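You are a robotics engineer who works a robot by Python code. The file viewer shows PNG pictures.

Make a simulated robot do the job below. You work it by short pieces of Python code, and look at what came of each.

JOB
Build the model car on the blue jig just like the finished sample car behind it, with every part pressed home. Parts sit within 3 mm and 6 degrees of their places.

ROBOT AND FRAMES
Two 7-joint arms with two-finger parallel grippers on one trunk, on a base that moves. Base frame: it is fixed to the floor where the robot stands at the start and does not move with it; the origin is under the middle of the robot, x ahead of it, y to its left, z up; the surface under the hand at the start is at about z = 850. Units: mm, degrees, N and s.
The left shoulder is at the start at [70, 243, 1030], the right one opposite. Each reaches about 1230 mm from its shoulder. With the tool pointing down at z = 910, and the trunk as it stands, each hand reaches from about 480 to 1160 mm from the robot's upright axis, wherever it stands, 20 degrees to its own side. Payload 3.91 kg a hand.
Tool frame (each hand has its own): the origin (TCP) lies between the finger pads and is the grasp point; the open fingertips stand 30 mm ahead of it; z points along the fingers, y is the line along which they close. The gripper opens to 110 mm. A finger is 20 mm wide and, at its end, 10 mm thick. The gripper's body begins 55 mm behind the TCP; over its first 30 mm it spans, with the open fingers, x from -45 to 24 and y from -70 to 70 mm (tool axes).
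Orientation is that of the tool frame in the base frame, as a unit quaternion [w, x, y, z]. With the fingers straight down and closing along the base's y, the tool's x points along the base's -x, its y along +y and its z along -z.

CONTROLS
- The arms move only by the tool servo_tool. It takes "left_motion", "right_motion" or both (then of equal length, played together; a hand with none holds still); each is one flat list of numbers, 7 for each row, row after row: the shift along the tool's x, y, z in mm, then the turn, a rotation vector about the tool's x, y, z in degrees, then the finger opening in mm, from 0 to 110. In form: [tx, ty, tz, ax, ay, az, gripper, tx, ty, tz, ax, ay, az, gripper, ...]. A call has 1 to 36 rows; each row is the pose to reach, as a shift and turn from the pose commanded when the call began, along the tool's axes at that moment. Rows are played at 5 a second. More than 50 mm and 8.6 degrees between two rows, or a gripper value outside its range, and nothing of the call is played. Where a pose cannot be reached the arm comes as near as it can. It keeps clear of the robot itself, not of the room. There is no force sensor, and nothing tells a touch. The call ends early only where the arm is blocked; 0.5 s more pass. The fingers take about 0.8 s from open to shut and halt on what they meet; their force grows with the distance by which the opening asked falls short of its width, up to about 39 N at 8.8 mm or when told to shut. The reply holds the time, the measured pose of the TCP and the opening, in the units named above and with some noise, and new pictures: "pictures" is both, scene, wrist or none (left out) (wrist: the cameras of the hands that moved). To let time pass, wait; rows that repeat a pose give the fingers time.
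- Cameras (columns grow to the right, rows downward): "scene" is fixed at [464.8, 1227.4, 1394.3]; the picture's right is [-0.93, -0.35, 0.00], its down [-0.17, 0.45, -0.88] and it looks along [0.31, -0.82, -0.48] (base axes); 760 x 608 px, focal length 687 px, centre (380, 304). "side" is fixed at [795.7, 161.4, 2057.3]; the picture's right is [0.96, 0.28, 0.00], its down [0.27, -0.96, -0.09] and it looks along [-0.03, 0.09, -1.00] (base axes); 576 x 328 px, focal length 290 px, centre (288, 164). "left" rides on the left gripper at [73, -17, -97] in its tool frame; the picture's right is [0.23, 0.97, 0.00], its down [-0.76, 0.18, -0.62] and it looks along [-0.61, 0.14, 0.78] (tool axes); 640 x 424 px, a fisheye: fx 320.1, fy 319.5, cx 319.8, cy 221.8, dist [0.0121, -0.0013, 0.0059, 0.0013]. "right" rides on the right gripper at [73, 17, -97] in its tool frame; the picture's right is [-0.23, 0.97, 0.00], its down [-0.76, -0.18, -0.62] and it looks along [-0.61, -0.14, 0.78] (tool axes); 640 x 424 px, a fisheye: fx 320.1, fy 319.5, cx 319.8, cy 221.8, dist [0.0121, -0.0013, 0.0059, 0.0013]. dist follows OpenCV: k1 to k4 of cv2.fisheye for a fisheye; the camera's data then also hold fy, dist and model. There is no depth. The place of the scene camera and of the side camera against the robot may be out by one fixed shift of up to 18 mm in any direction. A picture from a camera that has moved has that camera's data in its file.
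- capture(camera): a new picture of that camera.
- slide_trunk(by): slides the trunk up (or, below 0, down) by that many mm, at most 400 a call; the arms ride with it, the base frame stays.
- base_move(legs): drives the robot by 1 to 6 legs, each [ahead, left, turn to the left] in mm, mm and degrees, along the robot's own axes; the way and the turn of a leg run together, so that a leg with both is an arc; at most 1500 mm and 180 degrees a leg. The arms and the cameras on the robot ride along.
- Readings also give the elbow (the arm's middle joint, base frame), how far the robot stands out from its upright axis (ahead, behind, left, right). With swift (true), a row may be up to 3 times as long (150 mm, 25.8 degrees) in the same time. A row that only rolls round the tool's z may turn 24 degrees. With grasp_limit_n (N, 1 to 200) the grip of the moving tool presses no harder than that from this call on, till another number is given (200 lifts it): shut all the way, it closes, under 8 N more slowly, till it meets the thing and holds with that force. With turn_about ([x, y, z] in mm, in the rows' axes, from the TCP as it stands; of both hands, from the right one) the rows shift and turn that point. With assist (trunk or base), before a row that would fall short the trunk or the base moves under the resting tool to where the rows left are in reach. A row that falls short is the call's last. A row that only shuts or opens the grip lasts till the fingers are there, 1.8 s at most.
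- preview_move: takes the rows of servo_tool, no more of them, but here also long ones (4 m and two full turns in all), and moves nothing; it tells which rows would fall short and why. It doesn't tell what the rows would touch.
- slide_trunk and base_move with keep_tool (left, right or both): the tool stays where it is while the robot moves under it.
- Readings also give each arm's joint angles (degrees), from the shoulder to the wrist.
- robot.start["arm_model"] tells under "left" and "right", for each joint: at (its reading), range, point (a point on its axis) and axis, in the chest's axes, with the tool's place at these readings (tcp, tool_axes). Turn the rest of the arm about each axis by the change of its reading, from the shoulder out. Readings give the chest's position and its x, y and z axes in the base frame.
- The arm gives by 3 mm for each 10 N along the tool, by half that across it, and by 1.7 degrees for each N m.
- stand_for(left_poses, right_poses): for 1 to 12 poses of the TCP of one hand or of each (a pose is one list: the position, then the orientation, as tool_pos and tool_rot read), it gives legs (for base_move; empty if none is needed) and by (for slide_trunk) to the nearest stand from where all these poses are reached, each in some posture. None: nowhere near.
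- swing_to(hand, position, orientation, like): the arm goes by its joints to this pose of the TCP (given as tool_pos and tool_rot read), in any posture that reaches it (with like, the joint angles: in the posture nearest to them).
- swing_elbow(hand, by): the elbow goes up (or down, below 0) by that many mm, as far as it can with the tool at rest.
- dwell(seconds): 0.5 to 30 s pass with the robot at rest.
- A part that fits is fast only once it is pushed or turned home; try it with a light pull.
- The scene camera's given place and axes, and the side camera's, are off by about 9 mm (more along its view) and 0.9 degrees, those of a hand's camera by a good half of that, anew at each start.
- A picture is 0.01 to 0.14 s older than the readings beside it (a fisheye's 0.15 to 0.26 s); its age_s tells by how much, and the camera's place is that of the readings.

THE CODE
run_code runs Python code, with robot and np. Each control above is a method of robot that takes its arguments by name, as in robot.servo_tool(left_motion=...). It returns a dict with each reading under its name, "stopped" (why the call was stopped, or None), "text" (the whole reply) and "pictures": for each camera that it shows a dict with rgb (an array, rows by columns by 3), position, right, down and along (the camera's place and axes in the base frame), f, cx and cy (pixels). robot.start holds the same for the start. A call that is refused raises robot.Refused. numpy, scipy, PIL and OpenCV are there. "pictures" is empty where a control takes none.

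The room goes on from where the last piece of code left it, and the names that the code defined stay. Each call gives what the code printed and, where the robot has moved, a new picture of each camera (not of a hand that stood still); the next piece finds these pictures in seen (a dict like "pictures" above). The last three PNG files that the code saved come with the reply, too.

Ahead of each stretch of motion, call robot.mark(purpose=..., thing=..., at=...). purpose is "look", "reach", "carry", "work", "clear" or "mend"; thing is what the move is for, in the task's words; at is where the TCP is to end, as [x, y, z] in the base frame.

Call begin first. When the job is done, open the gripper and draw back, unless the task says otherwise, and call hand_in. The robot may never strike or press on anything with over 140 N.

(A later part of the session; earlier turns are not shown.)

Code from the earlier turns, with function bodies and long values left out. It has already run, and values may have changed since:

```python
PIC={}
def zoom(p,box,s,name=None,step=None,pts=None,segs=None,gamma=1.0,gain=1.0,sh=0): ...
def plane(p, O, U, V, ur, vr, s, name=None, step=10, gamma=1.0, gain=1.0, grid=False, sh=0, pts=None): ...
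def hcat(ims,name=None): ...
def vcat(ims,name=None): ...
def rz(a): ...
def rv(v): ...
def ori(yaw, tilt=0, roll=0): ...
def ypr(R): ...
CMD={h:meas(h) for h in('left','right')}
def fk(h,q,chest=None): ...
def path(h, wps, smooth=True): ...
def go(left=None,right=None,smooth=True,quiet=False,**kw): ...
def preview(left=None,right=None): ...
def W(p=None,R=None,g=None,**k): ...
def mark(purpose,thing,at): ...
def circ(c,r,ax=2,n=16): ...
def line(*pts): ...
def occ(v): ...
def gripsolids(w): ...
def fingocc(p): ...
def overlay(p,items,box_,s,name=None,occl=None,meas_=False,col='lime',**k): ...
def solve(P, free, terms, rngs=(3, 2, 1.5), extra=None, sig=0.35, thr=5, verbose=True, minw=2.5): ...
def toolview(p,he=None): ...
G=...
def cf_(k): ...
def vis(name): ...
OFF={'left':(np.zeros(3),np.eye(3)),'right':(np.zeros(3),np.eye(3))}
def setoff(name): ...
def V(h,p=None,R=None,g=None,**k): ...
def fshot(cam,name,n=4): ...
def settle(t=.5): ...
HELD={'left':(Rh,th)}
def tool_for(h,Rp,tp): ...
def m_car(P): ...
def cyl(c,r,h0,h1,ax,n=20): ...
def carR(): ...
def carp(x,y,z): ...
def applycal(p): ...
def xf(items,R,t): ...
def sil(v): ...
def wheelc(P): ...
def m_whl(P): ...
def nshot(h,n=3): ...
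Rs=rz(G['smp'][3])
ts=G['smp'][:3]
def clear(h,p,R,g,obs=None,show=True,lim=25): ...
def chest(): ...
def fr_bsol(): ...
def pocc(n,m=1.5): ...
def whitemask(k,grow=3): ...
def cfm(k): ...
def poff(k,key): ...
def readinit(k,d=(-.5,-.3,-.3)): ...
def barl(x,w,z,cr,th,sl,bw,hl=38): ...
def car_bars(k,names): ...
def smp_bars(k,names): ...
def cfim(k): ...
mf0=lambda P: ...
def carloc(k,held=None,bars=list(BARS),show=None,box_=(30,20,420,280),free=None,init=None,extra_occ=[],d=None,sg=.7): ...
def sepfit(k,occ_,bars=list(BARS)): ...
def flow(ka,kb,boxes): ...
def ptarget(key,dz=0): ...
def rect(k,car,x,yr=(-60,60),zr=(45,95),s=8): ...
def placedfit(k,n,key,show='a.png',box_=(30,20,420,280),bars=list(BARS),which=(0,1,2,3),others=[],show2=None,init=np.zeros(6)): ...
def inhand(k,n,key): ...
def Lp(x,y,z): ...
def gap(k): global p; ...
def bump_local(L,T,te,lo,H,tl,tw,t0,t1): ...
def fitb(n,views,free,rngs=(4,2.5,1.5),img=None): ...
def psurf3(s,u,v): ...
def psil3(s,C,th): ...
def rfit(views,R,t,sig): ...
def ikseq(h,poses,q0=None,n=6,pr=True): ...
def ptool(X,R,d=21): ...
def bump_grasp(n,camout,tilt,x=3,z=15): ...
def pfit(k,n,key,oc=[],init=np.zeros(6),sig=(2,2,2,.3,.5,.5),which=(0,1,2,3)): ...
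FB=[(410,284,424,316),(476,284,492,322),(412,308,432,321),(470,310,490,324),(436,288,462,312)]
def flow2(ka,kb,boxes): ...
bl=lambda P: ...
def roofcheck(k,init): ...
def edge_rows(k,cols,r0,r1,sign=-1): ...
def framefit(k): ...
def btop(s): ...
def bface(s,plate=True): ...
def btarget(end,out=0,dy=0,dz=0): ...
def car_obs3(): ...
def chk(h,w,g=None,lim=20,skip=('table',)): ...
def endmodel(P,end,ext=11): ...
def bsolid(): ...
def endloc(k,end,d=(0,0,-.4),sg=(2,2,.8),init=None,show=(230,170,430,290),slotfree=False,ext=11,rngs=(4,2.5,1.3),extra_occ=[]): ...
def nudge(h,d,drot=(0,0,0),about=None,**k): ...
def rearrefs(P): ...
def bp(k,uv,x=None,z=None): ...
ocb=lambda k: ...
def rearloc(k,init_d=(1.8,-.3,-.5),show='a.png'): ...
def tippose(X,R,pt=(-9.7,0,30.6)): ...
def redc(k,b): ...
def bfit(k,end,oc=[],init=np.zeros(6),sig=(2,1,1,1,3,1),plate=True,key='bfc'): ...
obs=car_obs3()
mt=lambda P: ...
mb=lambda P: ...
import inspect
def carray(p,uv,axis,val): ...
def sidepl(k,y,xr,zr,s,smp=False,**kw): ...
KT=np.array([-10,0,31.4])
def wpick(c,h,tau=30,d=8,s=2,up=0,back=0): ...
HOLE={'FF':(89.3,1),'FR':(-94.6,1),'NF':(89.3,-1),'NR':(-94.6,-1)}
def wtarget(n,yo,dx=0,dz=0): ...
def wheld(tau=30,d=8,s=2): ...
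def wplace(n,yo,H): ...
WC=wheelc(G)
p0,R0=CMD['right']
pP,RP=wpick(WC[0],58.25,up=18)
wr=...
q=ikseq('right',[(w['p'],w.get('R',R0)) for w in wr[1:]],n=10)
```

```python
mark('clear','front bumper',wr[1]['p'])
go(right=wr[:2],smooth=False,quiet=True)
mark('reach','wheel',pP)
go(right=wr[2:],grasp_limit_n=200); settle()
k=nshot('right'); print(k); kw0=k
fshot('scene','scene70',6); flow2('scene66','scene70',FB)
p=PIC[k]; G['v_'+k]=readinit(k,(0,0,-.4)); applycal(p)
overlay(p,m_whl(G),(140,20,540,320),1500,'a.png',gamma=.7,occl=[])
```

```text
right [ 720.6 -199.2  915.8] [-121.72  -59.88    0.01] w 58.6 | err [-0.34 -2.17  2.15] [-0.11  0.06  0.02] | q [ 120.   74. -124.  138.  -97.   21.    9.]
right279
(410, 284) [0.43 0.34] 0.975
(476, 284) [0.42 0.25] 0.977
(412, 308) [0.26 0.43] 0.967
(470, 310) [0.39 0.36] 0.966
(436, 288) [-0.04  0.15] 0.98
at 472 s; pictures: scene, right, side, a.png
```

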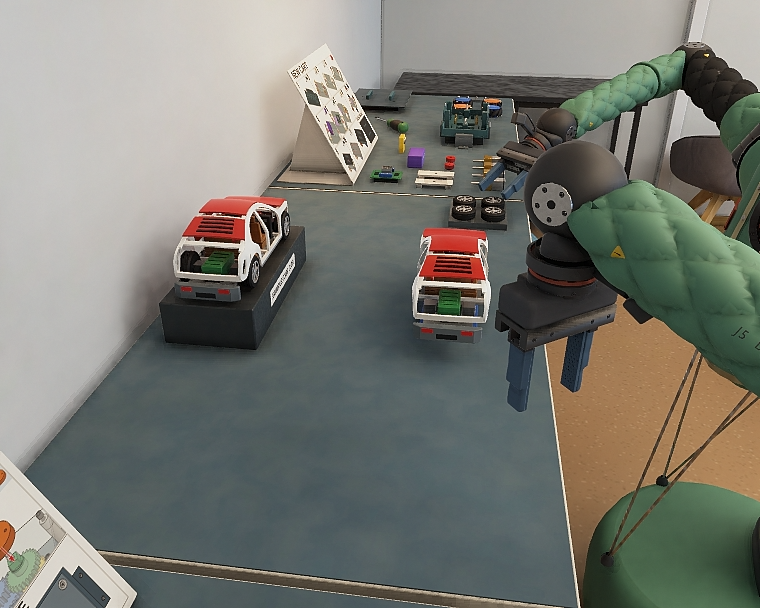

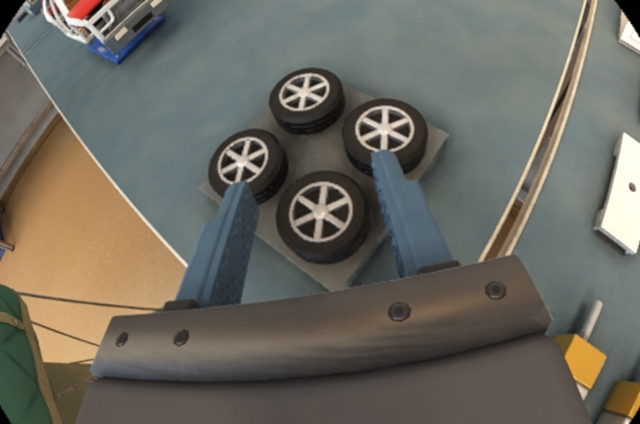

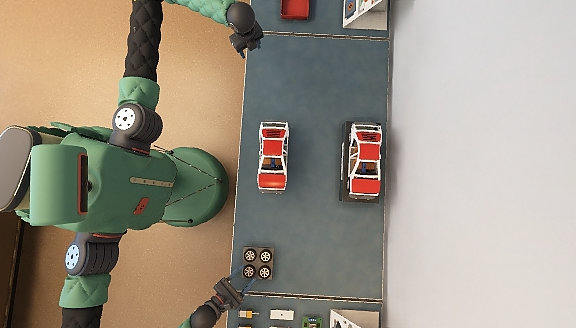

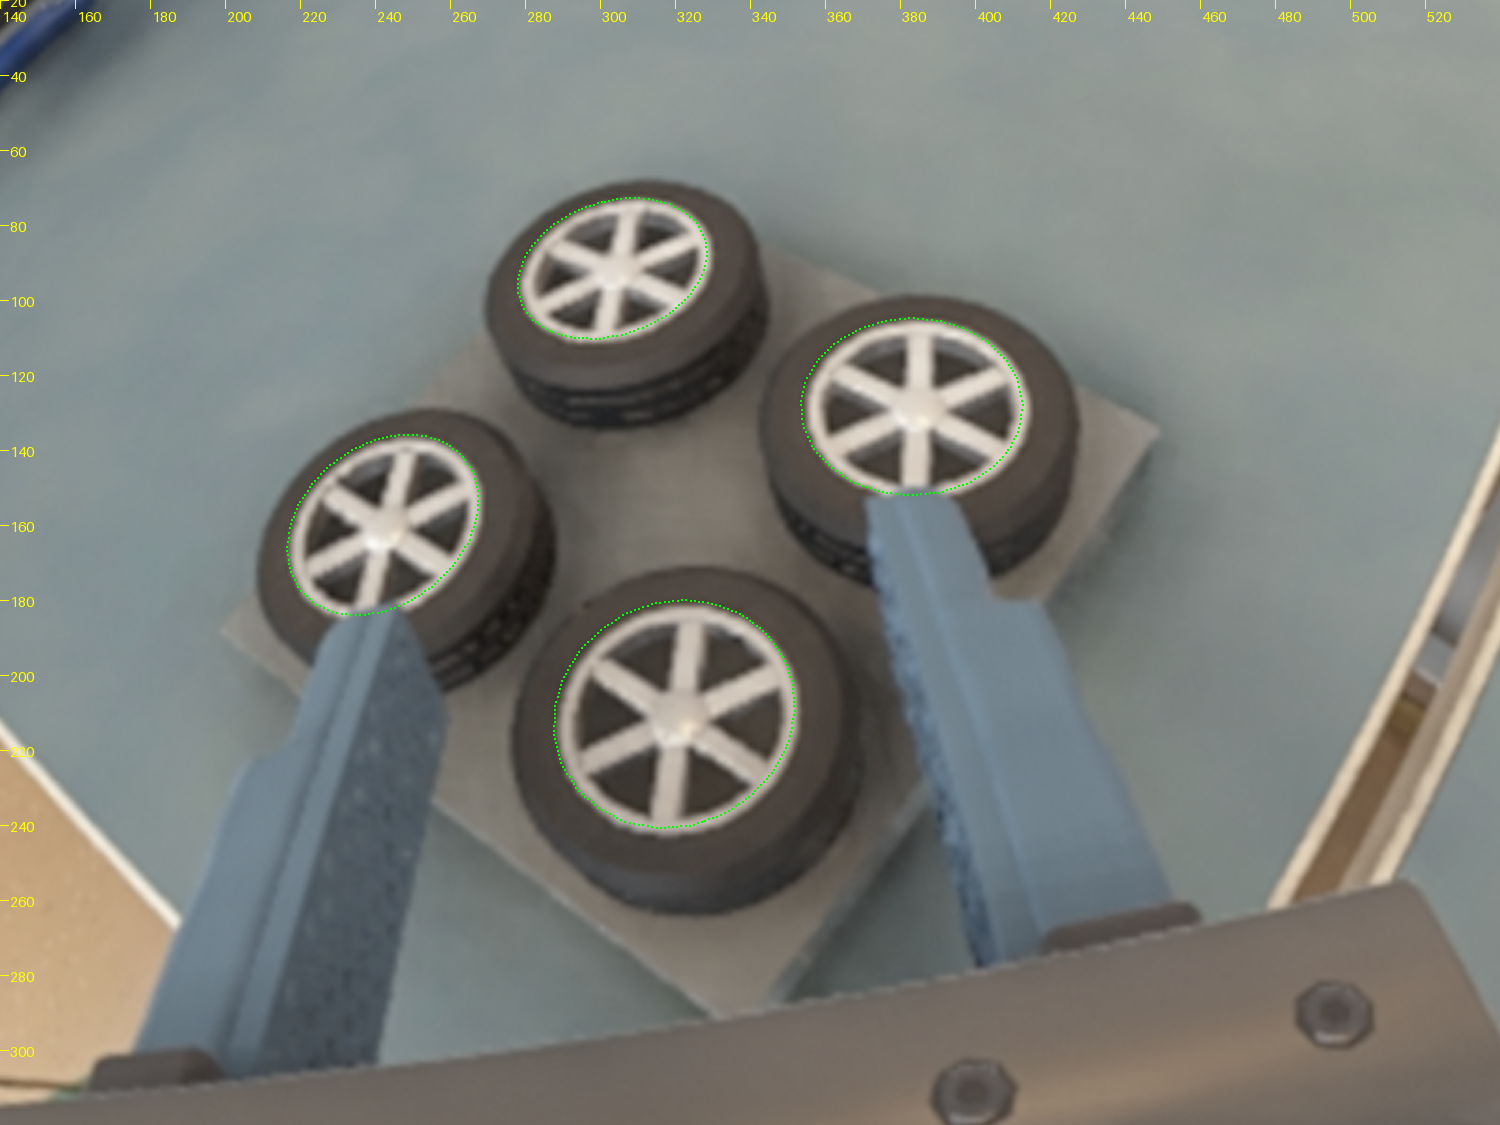

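```python
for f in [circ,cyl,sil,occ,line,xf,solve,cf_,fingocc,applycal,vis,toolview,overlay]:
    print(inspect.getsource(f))
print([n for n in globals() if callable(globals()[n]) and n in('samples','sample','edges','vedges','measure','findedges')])
zoom(PIC[kw0],(260,155,380,275),11,'a.png',gamma=.55)
```

```text
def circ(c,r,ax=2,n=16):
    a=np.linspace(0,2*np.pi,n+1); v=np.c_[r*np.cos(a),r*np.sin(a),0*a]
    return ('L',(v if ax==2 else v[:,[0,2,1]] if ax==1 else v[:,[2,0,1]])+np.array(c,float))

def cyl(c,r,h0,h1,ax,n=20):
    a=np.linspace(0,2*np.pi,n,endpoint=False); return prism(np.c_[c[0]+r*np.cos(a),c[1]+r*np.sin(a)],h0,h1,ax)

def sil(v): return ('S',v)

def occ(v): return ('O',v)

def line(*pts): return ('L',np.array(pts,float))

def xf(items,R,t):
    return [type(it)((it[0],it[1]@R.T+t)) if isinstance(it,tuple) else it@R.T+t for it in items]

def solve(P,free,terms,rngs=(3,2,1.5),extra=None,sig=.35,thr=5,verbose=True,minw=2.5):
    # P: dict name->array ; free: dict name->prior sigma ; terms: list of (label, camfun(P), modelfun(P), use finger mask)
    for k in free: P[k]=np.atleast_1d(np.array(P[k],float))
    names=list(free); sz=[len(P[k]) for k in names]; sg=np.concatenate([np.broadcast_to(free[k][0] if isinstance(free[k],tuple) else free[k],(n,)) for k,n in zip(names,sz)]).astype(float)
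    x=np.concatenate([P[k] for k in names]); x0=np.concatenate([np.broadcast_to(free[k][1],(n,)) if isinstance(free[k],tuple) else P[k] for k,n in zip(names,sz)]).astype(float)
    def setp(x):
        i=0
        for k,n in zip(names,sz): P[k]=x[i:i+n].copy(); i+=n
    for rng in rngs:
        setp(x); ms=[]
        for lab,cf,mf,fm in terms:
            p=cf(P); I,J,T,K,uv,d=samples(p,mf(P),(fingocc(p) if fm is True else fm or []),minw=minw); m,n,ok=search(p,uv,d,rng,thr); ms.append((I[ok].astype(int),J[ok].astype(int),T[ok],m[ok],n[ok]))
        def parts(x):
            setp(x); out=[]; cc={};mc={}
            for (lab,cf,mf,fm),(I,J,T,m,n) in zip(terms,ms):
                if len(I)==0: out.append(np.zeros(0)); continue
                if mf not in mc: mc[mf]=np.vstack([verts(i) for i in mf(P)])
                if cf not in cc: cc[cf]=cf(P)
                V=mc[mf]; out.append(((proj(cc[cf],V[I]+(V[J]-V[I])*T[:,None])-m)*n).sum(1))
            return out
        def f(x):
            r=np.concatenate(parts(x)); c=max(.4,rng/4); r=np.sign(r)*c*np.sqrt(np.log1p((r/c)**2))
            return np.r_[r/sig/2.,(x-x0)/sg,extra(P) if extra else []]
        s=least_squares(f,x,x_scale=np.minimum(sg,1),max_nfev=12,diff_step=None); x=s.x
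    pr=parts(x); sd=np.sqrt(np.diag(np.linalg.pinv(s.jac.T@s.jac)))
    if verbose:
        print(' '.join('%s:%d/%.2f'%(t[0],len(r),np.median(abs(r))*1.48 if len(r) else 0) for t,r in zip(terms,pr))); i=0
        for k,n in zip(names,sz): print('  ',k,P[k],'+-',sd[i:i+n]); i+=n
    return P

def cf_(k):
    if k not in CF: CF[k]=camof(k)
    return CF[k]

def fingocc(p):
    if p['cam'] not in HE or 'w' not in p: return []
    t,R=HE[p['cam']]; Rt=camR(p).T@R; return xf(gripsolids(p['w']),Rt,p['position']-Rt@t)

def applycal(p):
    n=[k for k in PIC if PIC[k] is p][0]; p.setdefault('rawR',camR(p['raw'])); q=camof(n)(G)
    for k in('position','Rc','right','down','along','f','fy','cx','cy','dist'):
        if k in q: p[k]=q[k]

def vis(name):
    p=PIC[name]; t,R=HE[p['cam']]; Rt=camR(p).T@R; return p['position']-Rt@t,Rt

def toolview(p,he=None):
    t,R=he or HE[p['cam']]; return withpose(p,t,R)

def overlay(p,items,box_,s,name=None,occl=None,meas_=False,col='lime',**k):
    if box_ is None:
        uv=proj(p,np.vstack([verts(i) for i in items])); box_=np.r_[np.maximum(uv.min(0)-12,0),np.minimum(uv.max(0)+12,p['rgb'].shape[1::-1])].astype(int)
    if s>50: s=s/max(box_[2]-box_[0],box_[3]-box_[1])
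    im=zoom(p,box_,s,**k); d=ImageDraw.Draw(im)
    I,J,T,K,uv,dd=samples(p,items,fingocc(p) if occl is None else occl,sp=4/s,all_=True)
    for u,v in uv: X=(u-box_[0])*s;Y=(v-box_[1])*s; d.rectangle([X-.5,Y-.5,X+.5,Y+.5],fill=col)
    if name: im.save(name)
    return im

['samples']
at 472 s; pictures: a.png
```

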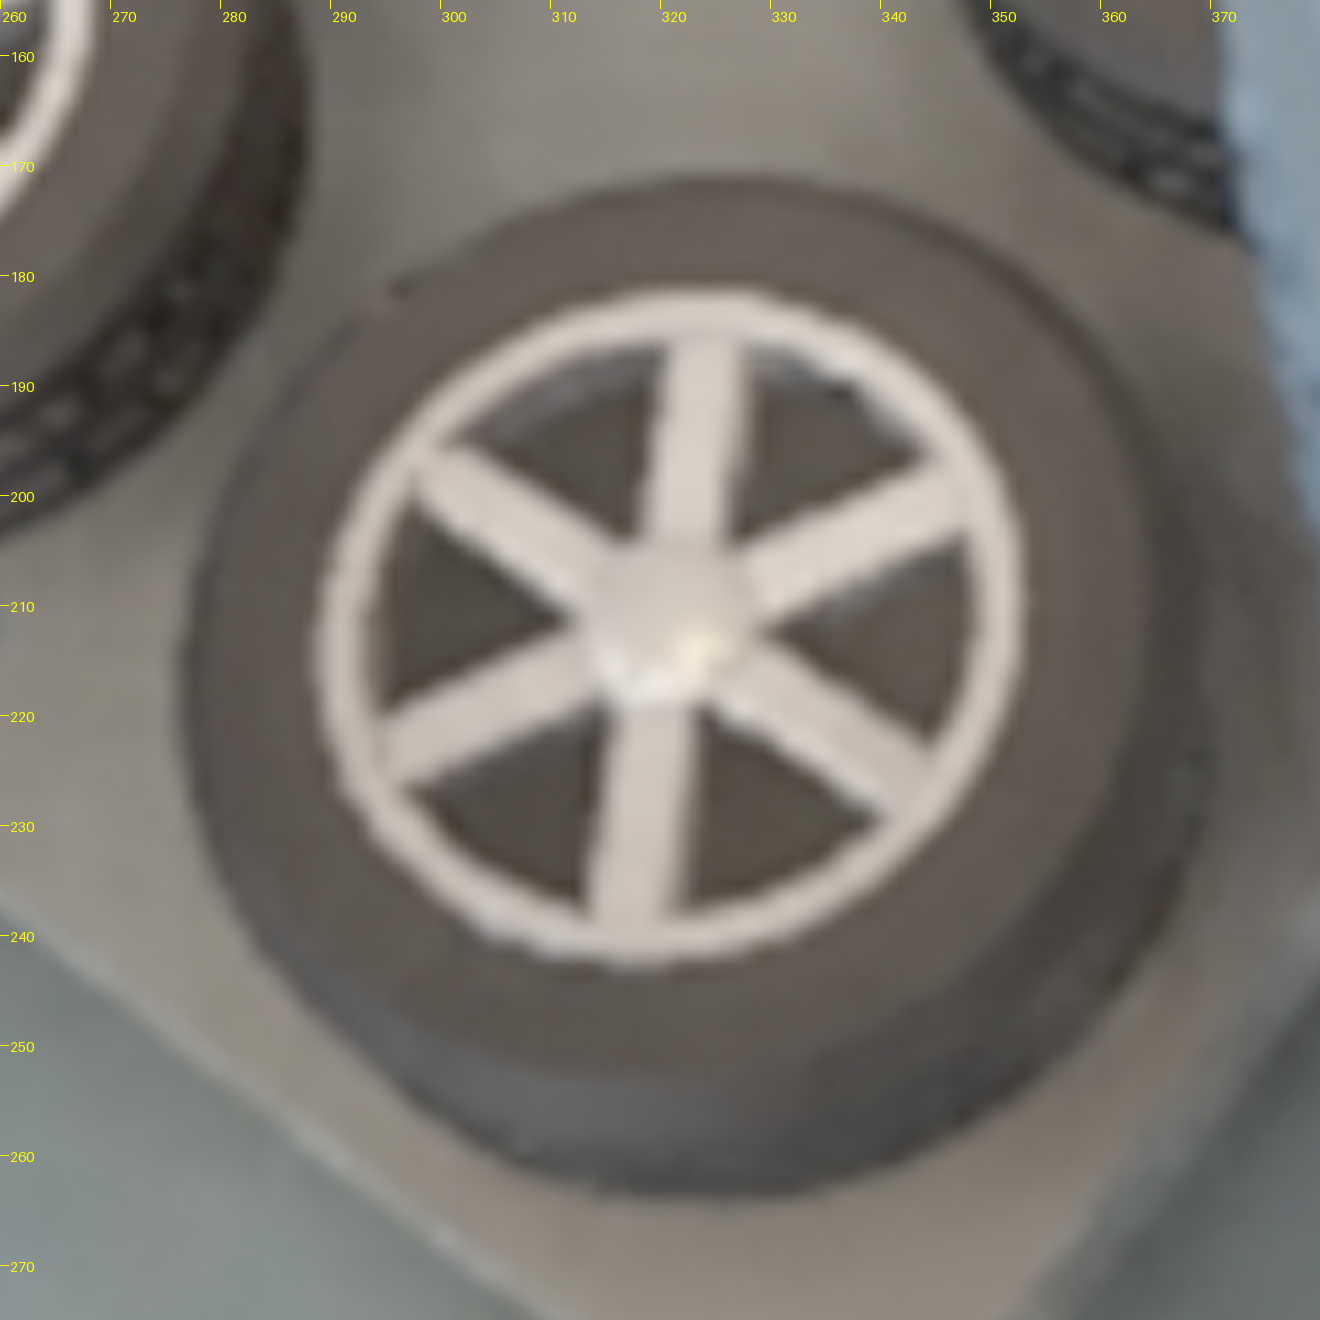

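```python
def tyre(s,n=40):
    r1,R,c,Wd,z0=s; a=np.linspace(0,2*np.pi,n,endpoint=False)
    return np.vstack([np.c_[r*np.cos(a),r*np.sin(a),np.full(n,z)] for r,z in[(r1,z0),(R,z0-c),(R,z0-Wd+c),(r1,z0-Wd)]])
G['ty']=np.array([22.5,25.5,4,17,-.5])
G['wd']=np.zeros(8)
def wcs(P): return [c+np.r_[P['wd'][2*i:2*i+2],0] for i,c in enumerate(wheelc(P))]
def m_rims(P): return [circ(c,P['whl'][5],2,36) for c in wcs(P)]
k=kw0; G['v_'+k]=readinit(k,(0,0,-.4))
solve(G,{'v_'+k:((2,2,2,.08,.08,.15),G['v_'+k].copy())},[(k,cf_(k),m_rims,True)],(3,2,1.3)); applycal(PIC[k]); setoff(k)
def m_ty(P):
    o=[]
    for c in wcs(P):
        r1,R,cc,Wd,z0=P['ty']
        o+=[circ(c+[0,0,z0],r1,2,36),circ(c+[0,0,z0-cc],R,2,36),circ(c+[0,0,z0-Wd+cc],R,2,36)]
    return o
vcat([overlay(PIC[k],m_rims(G)+m_ty(G),(195,55,440,275),1500,gamma=.55,occl=[])],'a.png')
```

```text
right279:173/0.39
   v_right279 [ 4.21  2.45  1.49 -0.01  0.04  0.19] +- [0.11 0.13 0.23 0.07 0.07 0.08]
vis right279 [ 720.74 -198.45  916.32] [-121.73  -59.81   -0.15] cmd-vis [ 0.2   1.42 -2.67] [ 0.12 -0.16 -0.15] read-vis [-0.04 -0.95 -0.52] [ 0.1  -0.05 -0.08]
at 472 s; pictures: a.png
```

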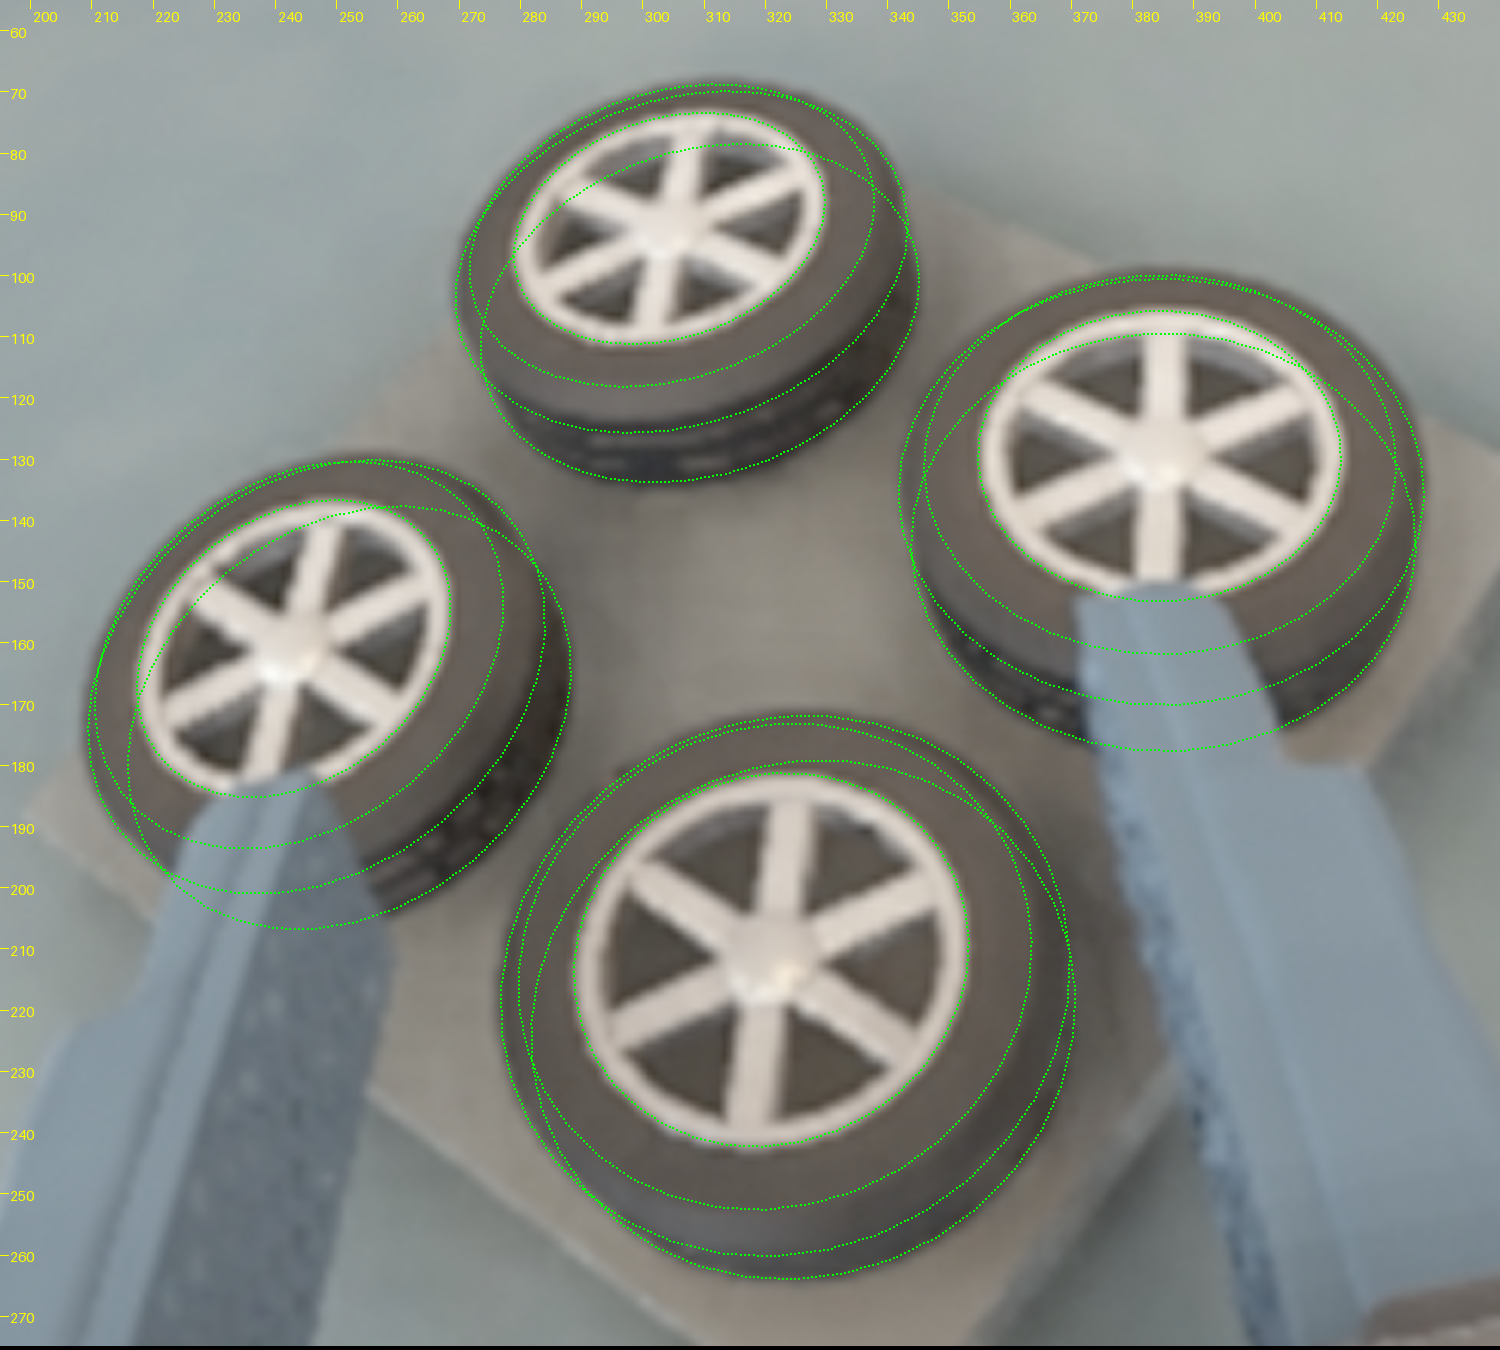

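```python
solve(G,{'v_'+k:((2,2,2,.08,.08,.15),G['v_'+k].copy()),'wd':(.4,np.zeros(8))},[(k,cf_(k),m_rims,True)],(2,1.3)); applycal(PIC[k]); setoff(k)
WC=wcs(G); KT=np.array([-9.7,0,30.9])
pG,RG=wpick(WC[0],58.25,d=8.5,s=1.5)
mark('reach','wheel',pG)
go(right=[V('right',pG,RG,v=7)]); settle()
def trayloc(k,ids,d=(0,-.9,-.5)):
    v0=readinit(k,d); G['v_'+k]=v0.copy()
    solve(G,{'v_'+k:((2,2,1,.06,.06,.12),v0)},[(k,cf_(k),lambda P:[m_rims(P)[i] for i in ids],True)],(3,2,1.3)); applycal(PIC[k]); setoff(k)
    t,R=vis(k); K=t+R@KT-WC[ids[0]]; u=-rz(ypr(R)[0])[:,0]; v=np.cross([0,0,1],u)
    print('corner: s %.2f lat %.2f d %.2f'%(K@u,K@v,-K[2])); return K@u,K@v,-K[2]
k=nshot('right'); print(k); trayloc(k,[0,1,2,3])
overlay(PIC[k],m_rims(G)+m_ty(G)[:3]+gripsolids(PIC[k]['w'])[:0],(195,55,440,275),1300,'a.png',gamma=.55,occl=[])
```

```text
right279:173/0.18
   v_right279 [ 3.96  1.8   2.47 -0.02  0.07  0.19] +- [0.26 0.3  0.32 0.08 0.08 0.13]
   wd [-0.27 -0.26 -0.34  0.16  0.43 -0.15  0.2   0.28] +- [0.23 0.23 0.24 0.25 0.24 0.24 0.24 0.25]
vis right279 [ 720.49 -199.1   917.32] [-121.76  -59.78   -0.17] cmd-vis [ 0.45  2.07 -3.66] [ 0.14 -0.19 -0.15] read-vis [ 0.21 -0.3  -1.52] [ 0.12 -0.08 -0.07]
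right [ 719.4 -196.9  894.9] [-121.25  -60.19    0.59] w 58.6 | err [-0.61 -0.49  2.42] [-0.13 -0.16  0.13] | q [ 116.   74. -124.  138. -103.   19.   12.]
right280
right280:212/0.19
   v_right280 [2.86 1.53 2.44 0.   0.03 0.13] +- [0.07 0.1  0.16 0.05 0.05 0.06]
vis right280 [ 719.53 -197.5   895.61] [-121.21  -60.1     0.47] cmd-vis [ 0.48  1.08 -3.13] [ 0.17  0.06 -0.28] read-vis [-0.13  0.6  -0.51] [ 0.04 -0.1  -0.15]
corner: s 2.37 lat 0.47 d 8.99
at 474 s; pictures: scene, right, side, a.png
```

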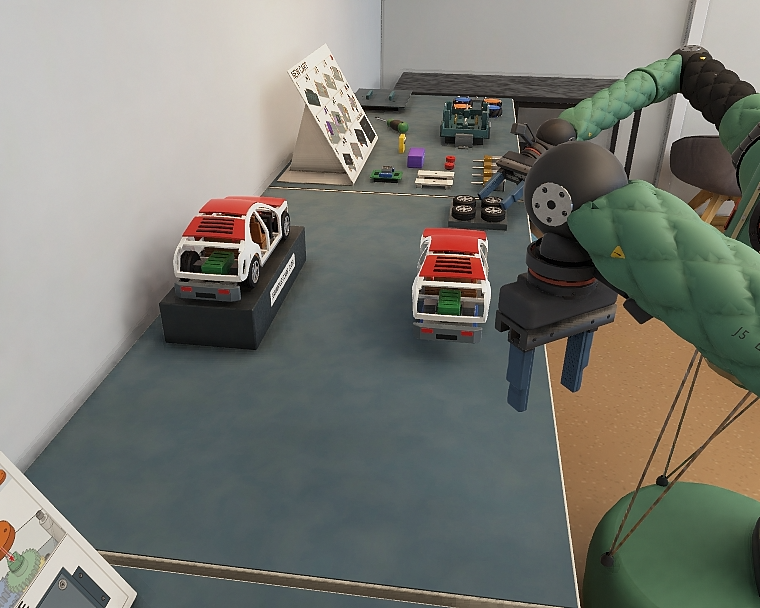

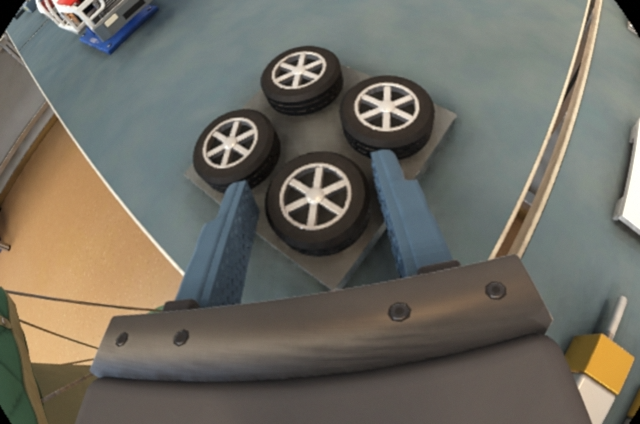

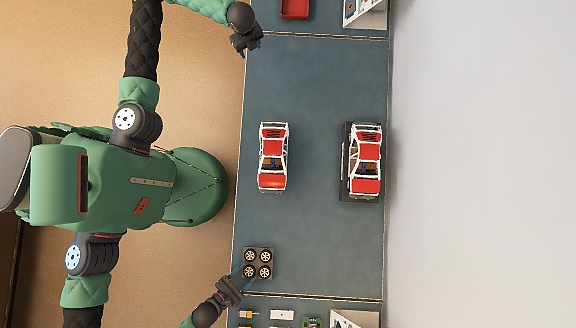

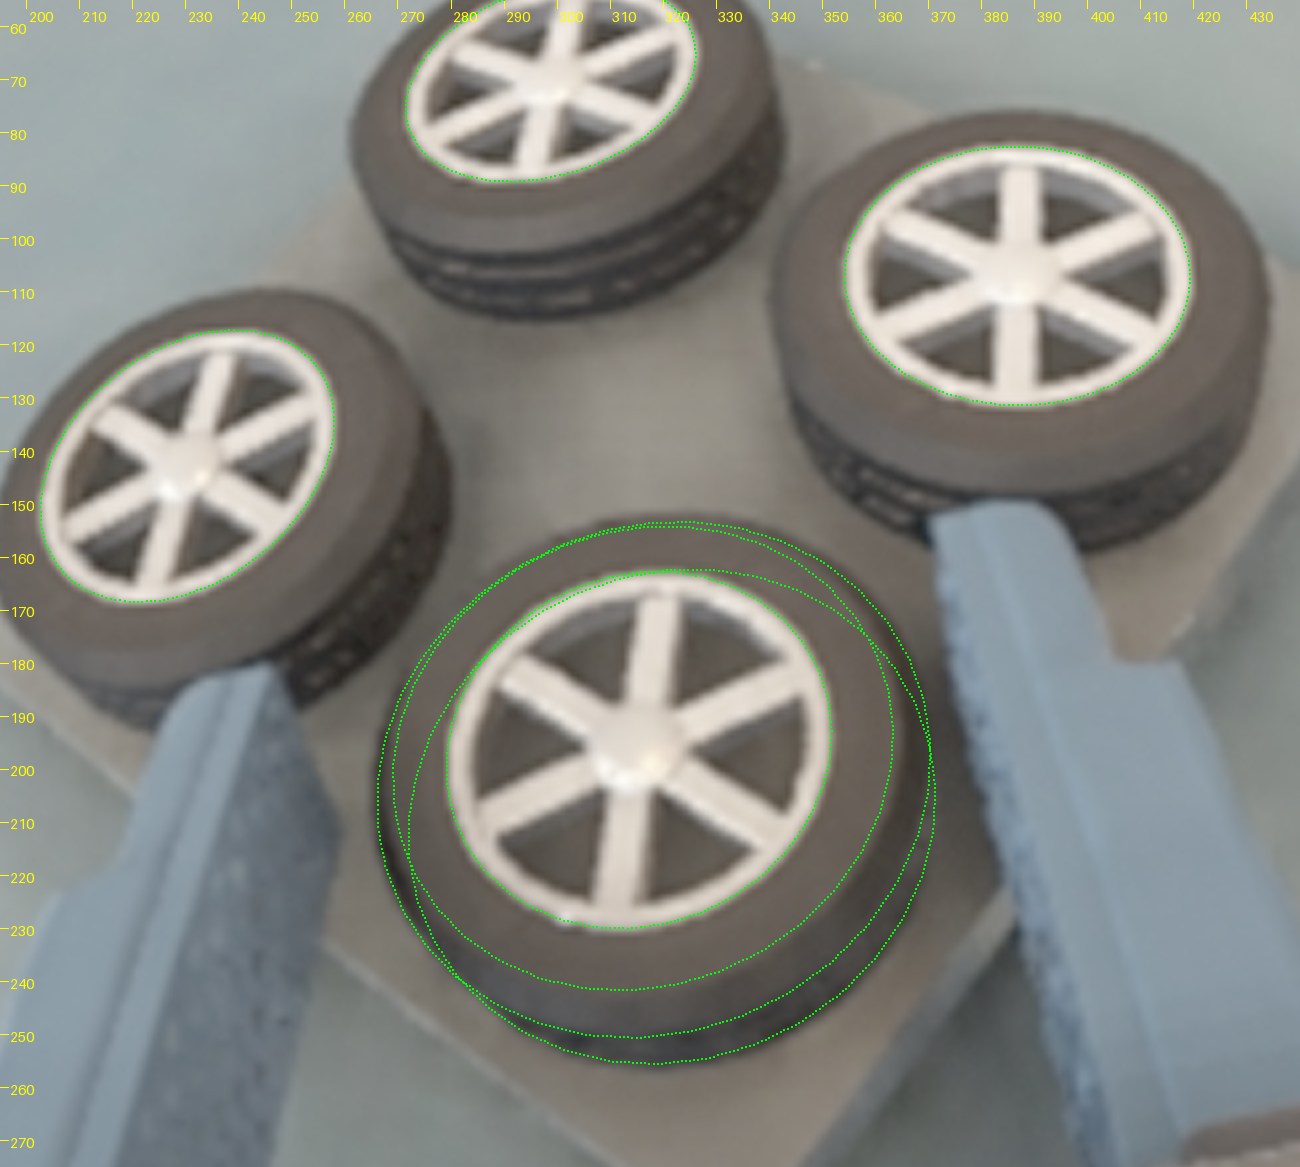

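```python
go(right=[W(g=0,n=1)],smooth=False,grasp_limit_n=30); settle()
k=nshot('right'); print(k); kg=k
def traygrip(k,i,others):
    v0=readinit(k,(0,0,-.5)); G['v_'+k]=v0.copy(); G['w1']=np.zeros(3)
    solve(G,{'v_'+k:((2,2,1,.06,.06,.12),v0),'w1':((1,1,.2),np.zeros(3))},[(k,cf_(k),lambda P:[m_rims(P)[j] for j in others]+[circ(WC[i]+P['w1'],P['whl'][5],2,36)],True)],(3,2,1.3)); applycal(PIC[k]); setoff(k)
    t,R=vis(k); Rw=rz(ypr(R)[0]+180); HELD['right']=(R.T@Rw,R.T@(WC[i]+G['w1']-t)); print('held',HELD['right'][1],'axis',HELD['right'][0][:,2],'corner',HELD['right'][0].T@(KT-HELD['right'][1]))
traygrip(k,0,[1,2,3])
zoom(PIC[k],(225,125,420,275),7,'a.png',gamma=.55)
```

```text
right [ 719.  -196.9  895.1] [-121.29  -59.94    0.43] w 49.4 | err [-1.01 -0.49  2.62] [-0.3   0.04  0.23] | q [ 117.   74. -124.  138. -102.   19.   12.]
right281
right281:212/0.15
   v_right281 [3.48 0.26 2.33 0.   0.01 0.16] +- [0.12 0.15 0.18 0.06 0.06 0.07]
   w1 [-1.06  0.74 -0.13] +- [0.12 0.15 0.18]
vis right281 [ 719.23 -197.48  895.67] [-121.43  -59.9     0.21] cmd-vis [ 0.78  1.07 -3.19] [ 0.28 -0.15 -0.28] read-vis [-0.23  0.68 -0.57] [-0.03 -0.11 -0.05]
held [-3.05 -0.46 24.66] axis [ 0.87  0.   -0.5 ] corner [ 2.06 -0.49 -8.88]
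at 475 s; pictures: scene, right, side, a.png
```

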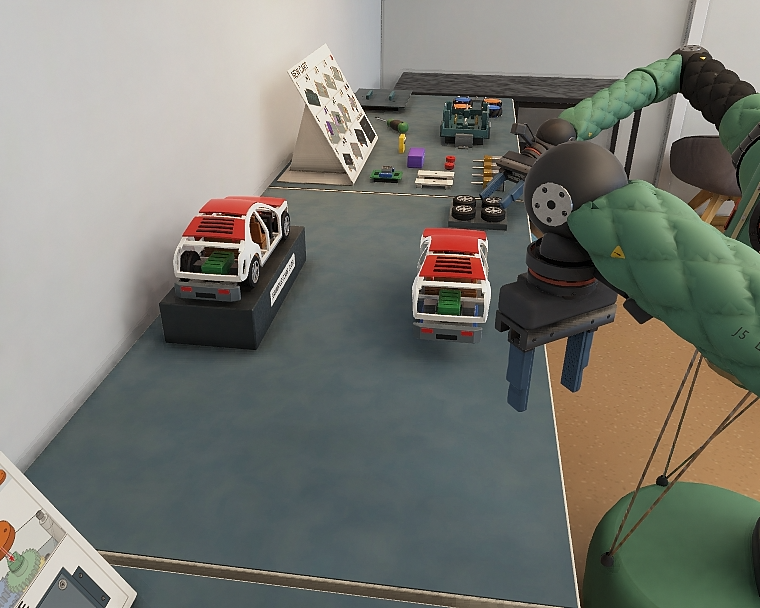

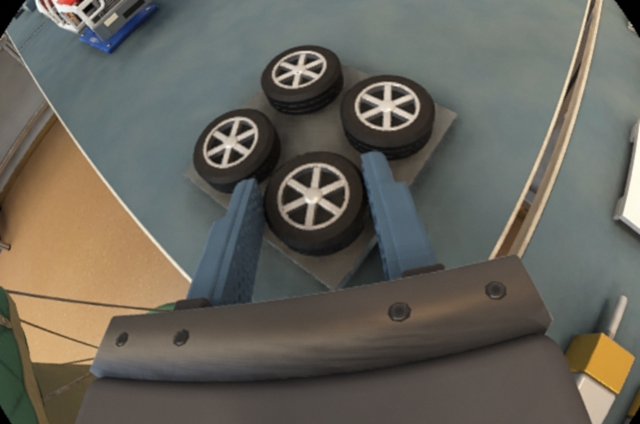

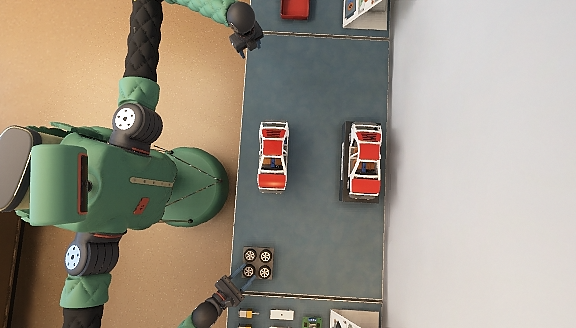

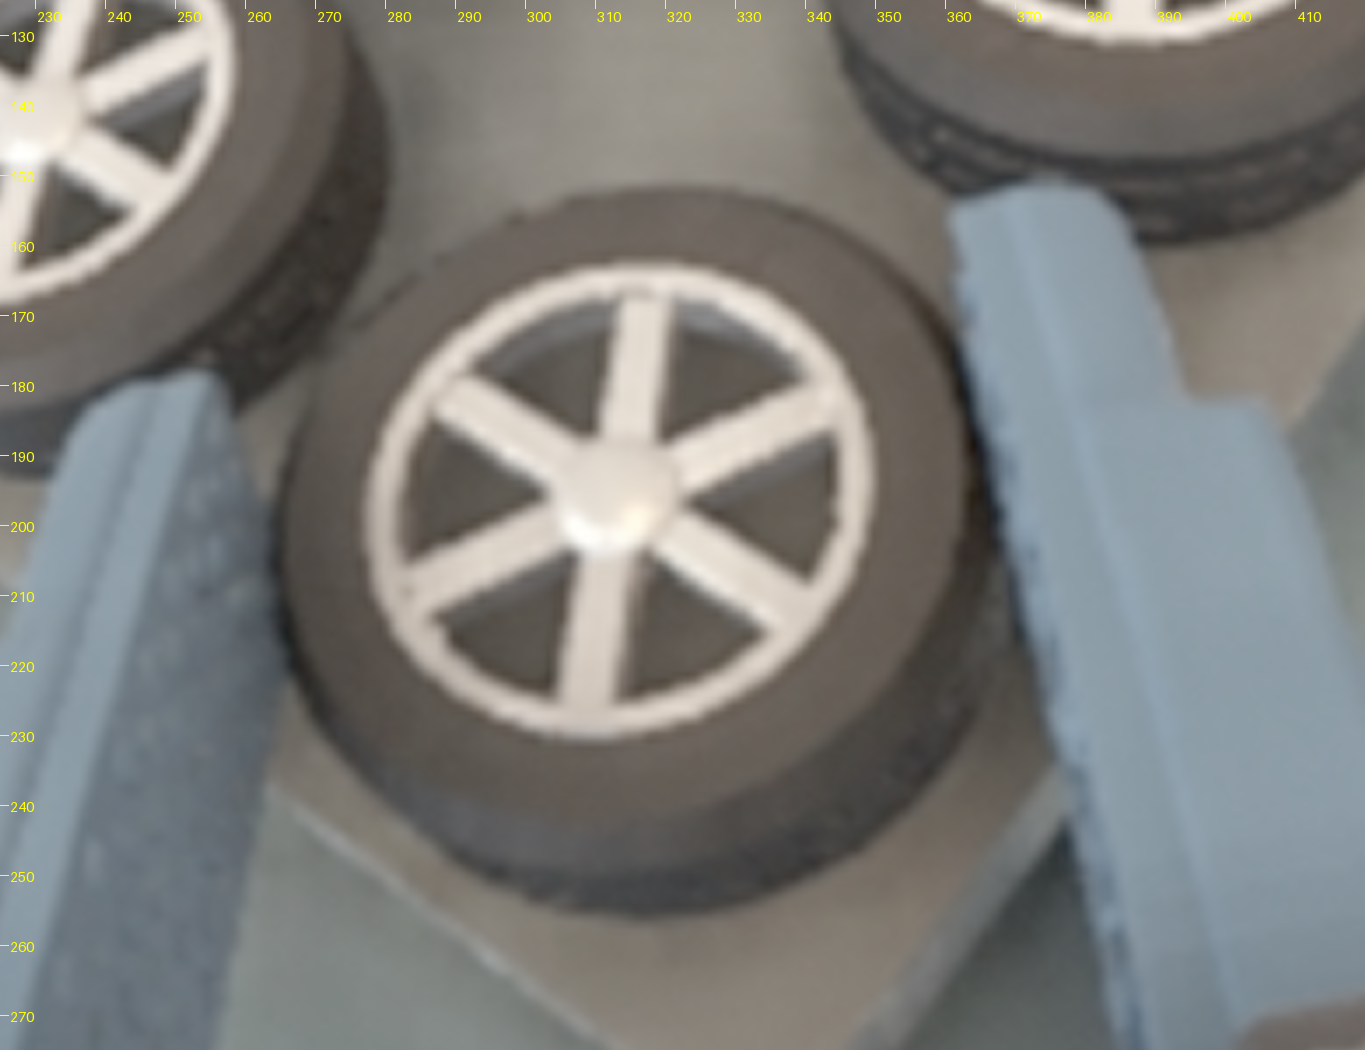

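```python
def wpose(n,yo,dx=0,dz=0): return tool_for('right',*wtarget(n,yo,dx,dz))
p0,R0=CMD['right']
pL,RL_=wpose('FR',92,dz=66)
OFF['right']=(np.array([1.8,2.0,-1.6]),np.eye(3))
wr=[W(p0+[0,0,22],v=8),W(p0+[3,15,60],v=30),V('right',(815,60,1010),ori(-146,-18)),V('right',(815,250,1020),ori(-163,22)),V('right',pL,RL_,v=32)]
print(pL,ypr(RL_),len(path('right',wr))); chk('right',wr,51,lim=40); preview(right=wr)
```

```text
[776.39 389.66 990.84] [-166.22   30.07    0.24] 22
right [ 720. -196.  896.] [(-7.3, 'fing', 'tray')]
right [ 720. -196.  904.] [(0.5, 'fing', 'tray')]
right [ 720. -196.  913.] [(9.1, 'fing', 'tray')]
right [ 722. -189.  934.] [(30.0, 'fing', 'tray')]
right [ 817.  124. 1012.] [(35.7, 'fing', 'c_low')]
right [ 817.  158. 1013.] [(37.4, 'fing', 'c_low')]
right [ 799.  317. 1005.] [(38.6, 'fing', 'c_l1'), (39.0, 'fing', 'c_l2')]
right [791. 347. 999.] [(35.6, 'fing', 'c_l1'), (36.4, 'fing', 'c_deck'), (37.3, 'fing', 'c_l2'), (38.5, 'fing', 'c_low')]
right [782. 377. 992.] [(32.8, 'fing', 'c_deck'), (33.5, 'fing', 'c_l1'), (34.0, 'fing', 'c_low'), (36.6, 'fing', 'c_l2')]
right [778. 392. 989.] [(31.4, 'fing', 'c_deck'), (31.9, 'fing', 'c_low'), (32.7, 'fing', 'c_l1'), (35.7, 'fing', 'c_l2')]
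right every row is in reach
at 475 s; pictures: scene, side
```

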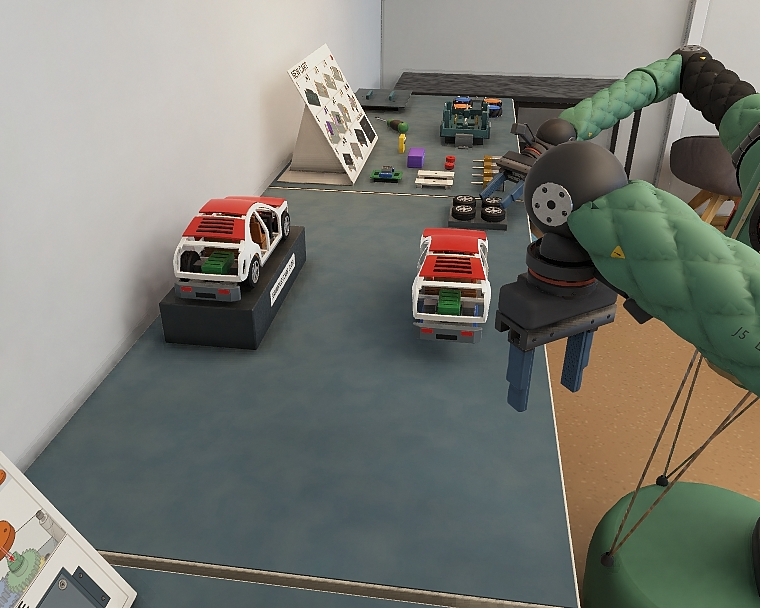

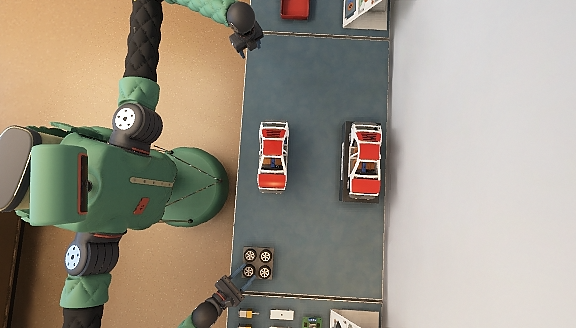

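```python
mark('carry','wheel',pL)
go(right=[W(p0+[0,0,24],v=8)],smooth=False); settle()
k=nshot('right'); print(k); kl=k
def wlocal(P): return [circ([0,0,0],P['whl'][5],2,36)]
def wcheck(k,sig=(1,1,1,1.5,1.5,.01),show=None,keep=False):
    H=(HELD['right'][0].copy(),HELD['right'][1].copy())
    q=toolview(PIC[k]); R0,t0=H; G['h']=np.zeros(6)
    def mf(P): return xf(wlocal(P),R0@rv(P['h'][3:]),t0+R0@P['h'][:3])
    solve(G,{'h':(sig,0)},[(k,lambda P:q,mf,True)],(2,1.3))
    if keep: HELD['right']=(R0@rv(G['h'][3:]),t0+R0@G['h'][:3])
wcheck(kg); wcheck(kl)
fshot('scene','scene71',8)
hcat([zoom(PIC[k],(225,125,420,275),4.5,gamma=.55),zoom(PIC['scene71'],(455,165,530,230),10.4,gamma=.6)],'a.png')
```

```text
right [ 718.7 -197.4  918. ] [-121.56  -59.92    0.28] w 49.4 | err [-1.31 -0.99  1.52] [-0.28  0.11  0.09] | q [ 118.   74. -123.  138.  -98.   21.    9.]
right282
right281:72/0.13
   h [ 0.13  0.04 -0.26 -0.11  0.22  0.  ] +- [0.22 0.09 0.45 0.68 0.65 0.01]
right282:72/0.14
   h [ 0.1   0.05 -0.24 -0.24  0.14  0.  ] +- [0.22 0.09 0.45 0.68 0.65 0.01]
at 477 s; pictures: scene, right, side, a.png
```

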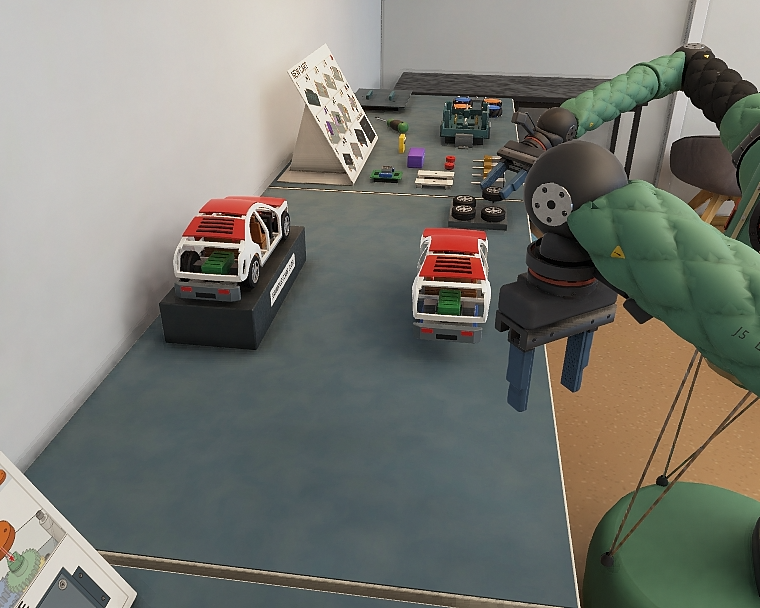

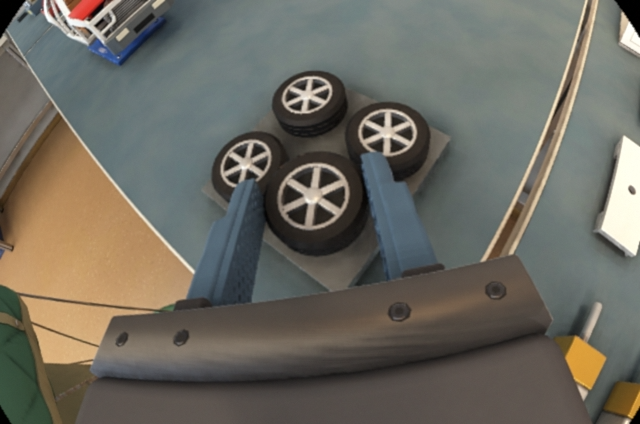

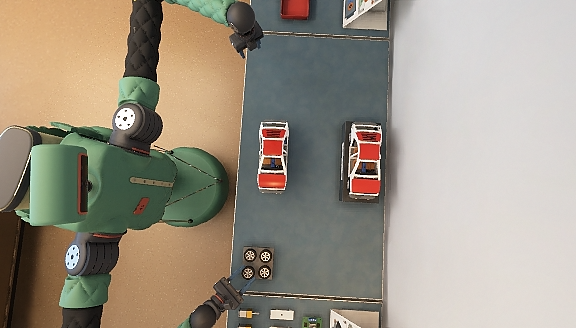

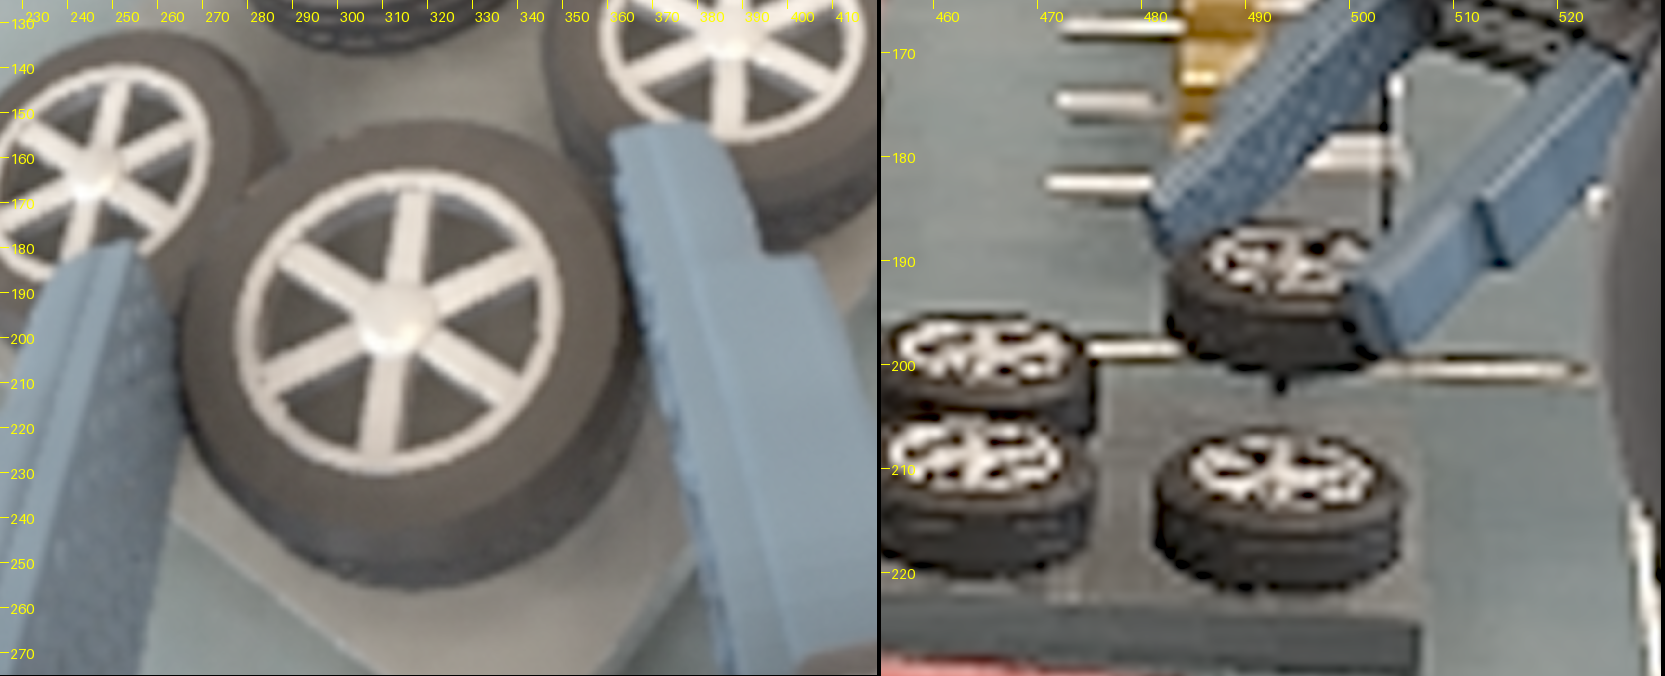

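```python
go(right=wr[1:]); settle()
k=nshot('right'); print(k); kk=k
wcheck(k)
fshot('scene','scene72',8)
p=PIC[k]; G['v_'+k]=readinit(k,(0,0,-.4)); applycal(p)
def holes(P): return xf([circ([x,sg*37.74,P['hz'][0]],P['hz'][1],1,16) for x,sg in HOLE.values()],carR(),G['car'][:3])
G['hz']=np.array([4.8,2.85])
overlay(p,m_car(G)+holes(G),(100,60,560,320),1600,'a.png',gamma=.6)
zoom(PIC['scene72'],(360,215,450,295),12,'b.png',gamma=.6)
```

```text
right [778.  388.3 990.5] [-166.12   29.79    0.11] w 49.4 | err [-0.19 -3.36  1.26] [ 0.17 -0.24  0.03] | q [ 112.  -16. -107.   60.  -35.   98.   57.]
right283
right283:72/0.12
   h [ 0.31  0.04 -0.41  0.01  0.39  0.  ] +- [0.22 0.09 0.46 0.69 0.64 0.01]
at 481 s; pictures: scene, right, side, a.png, b.png
```

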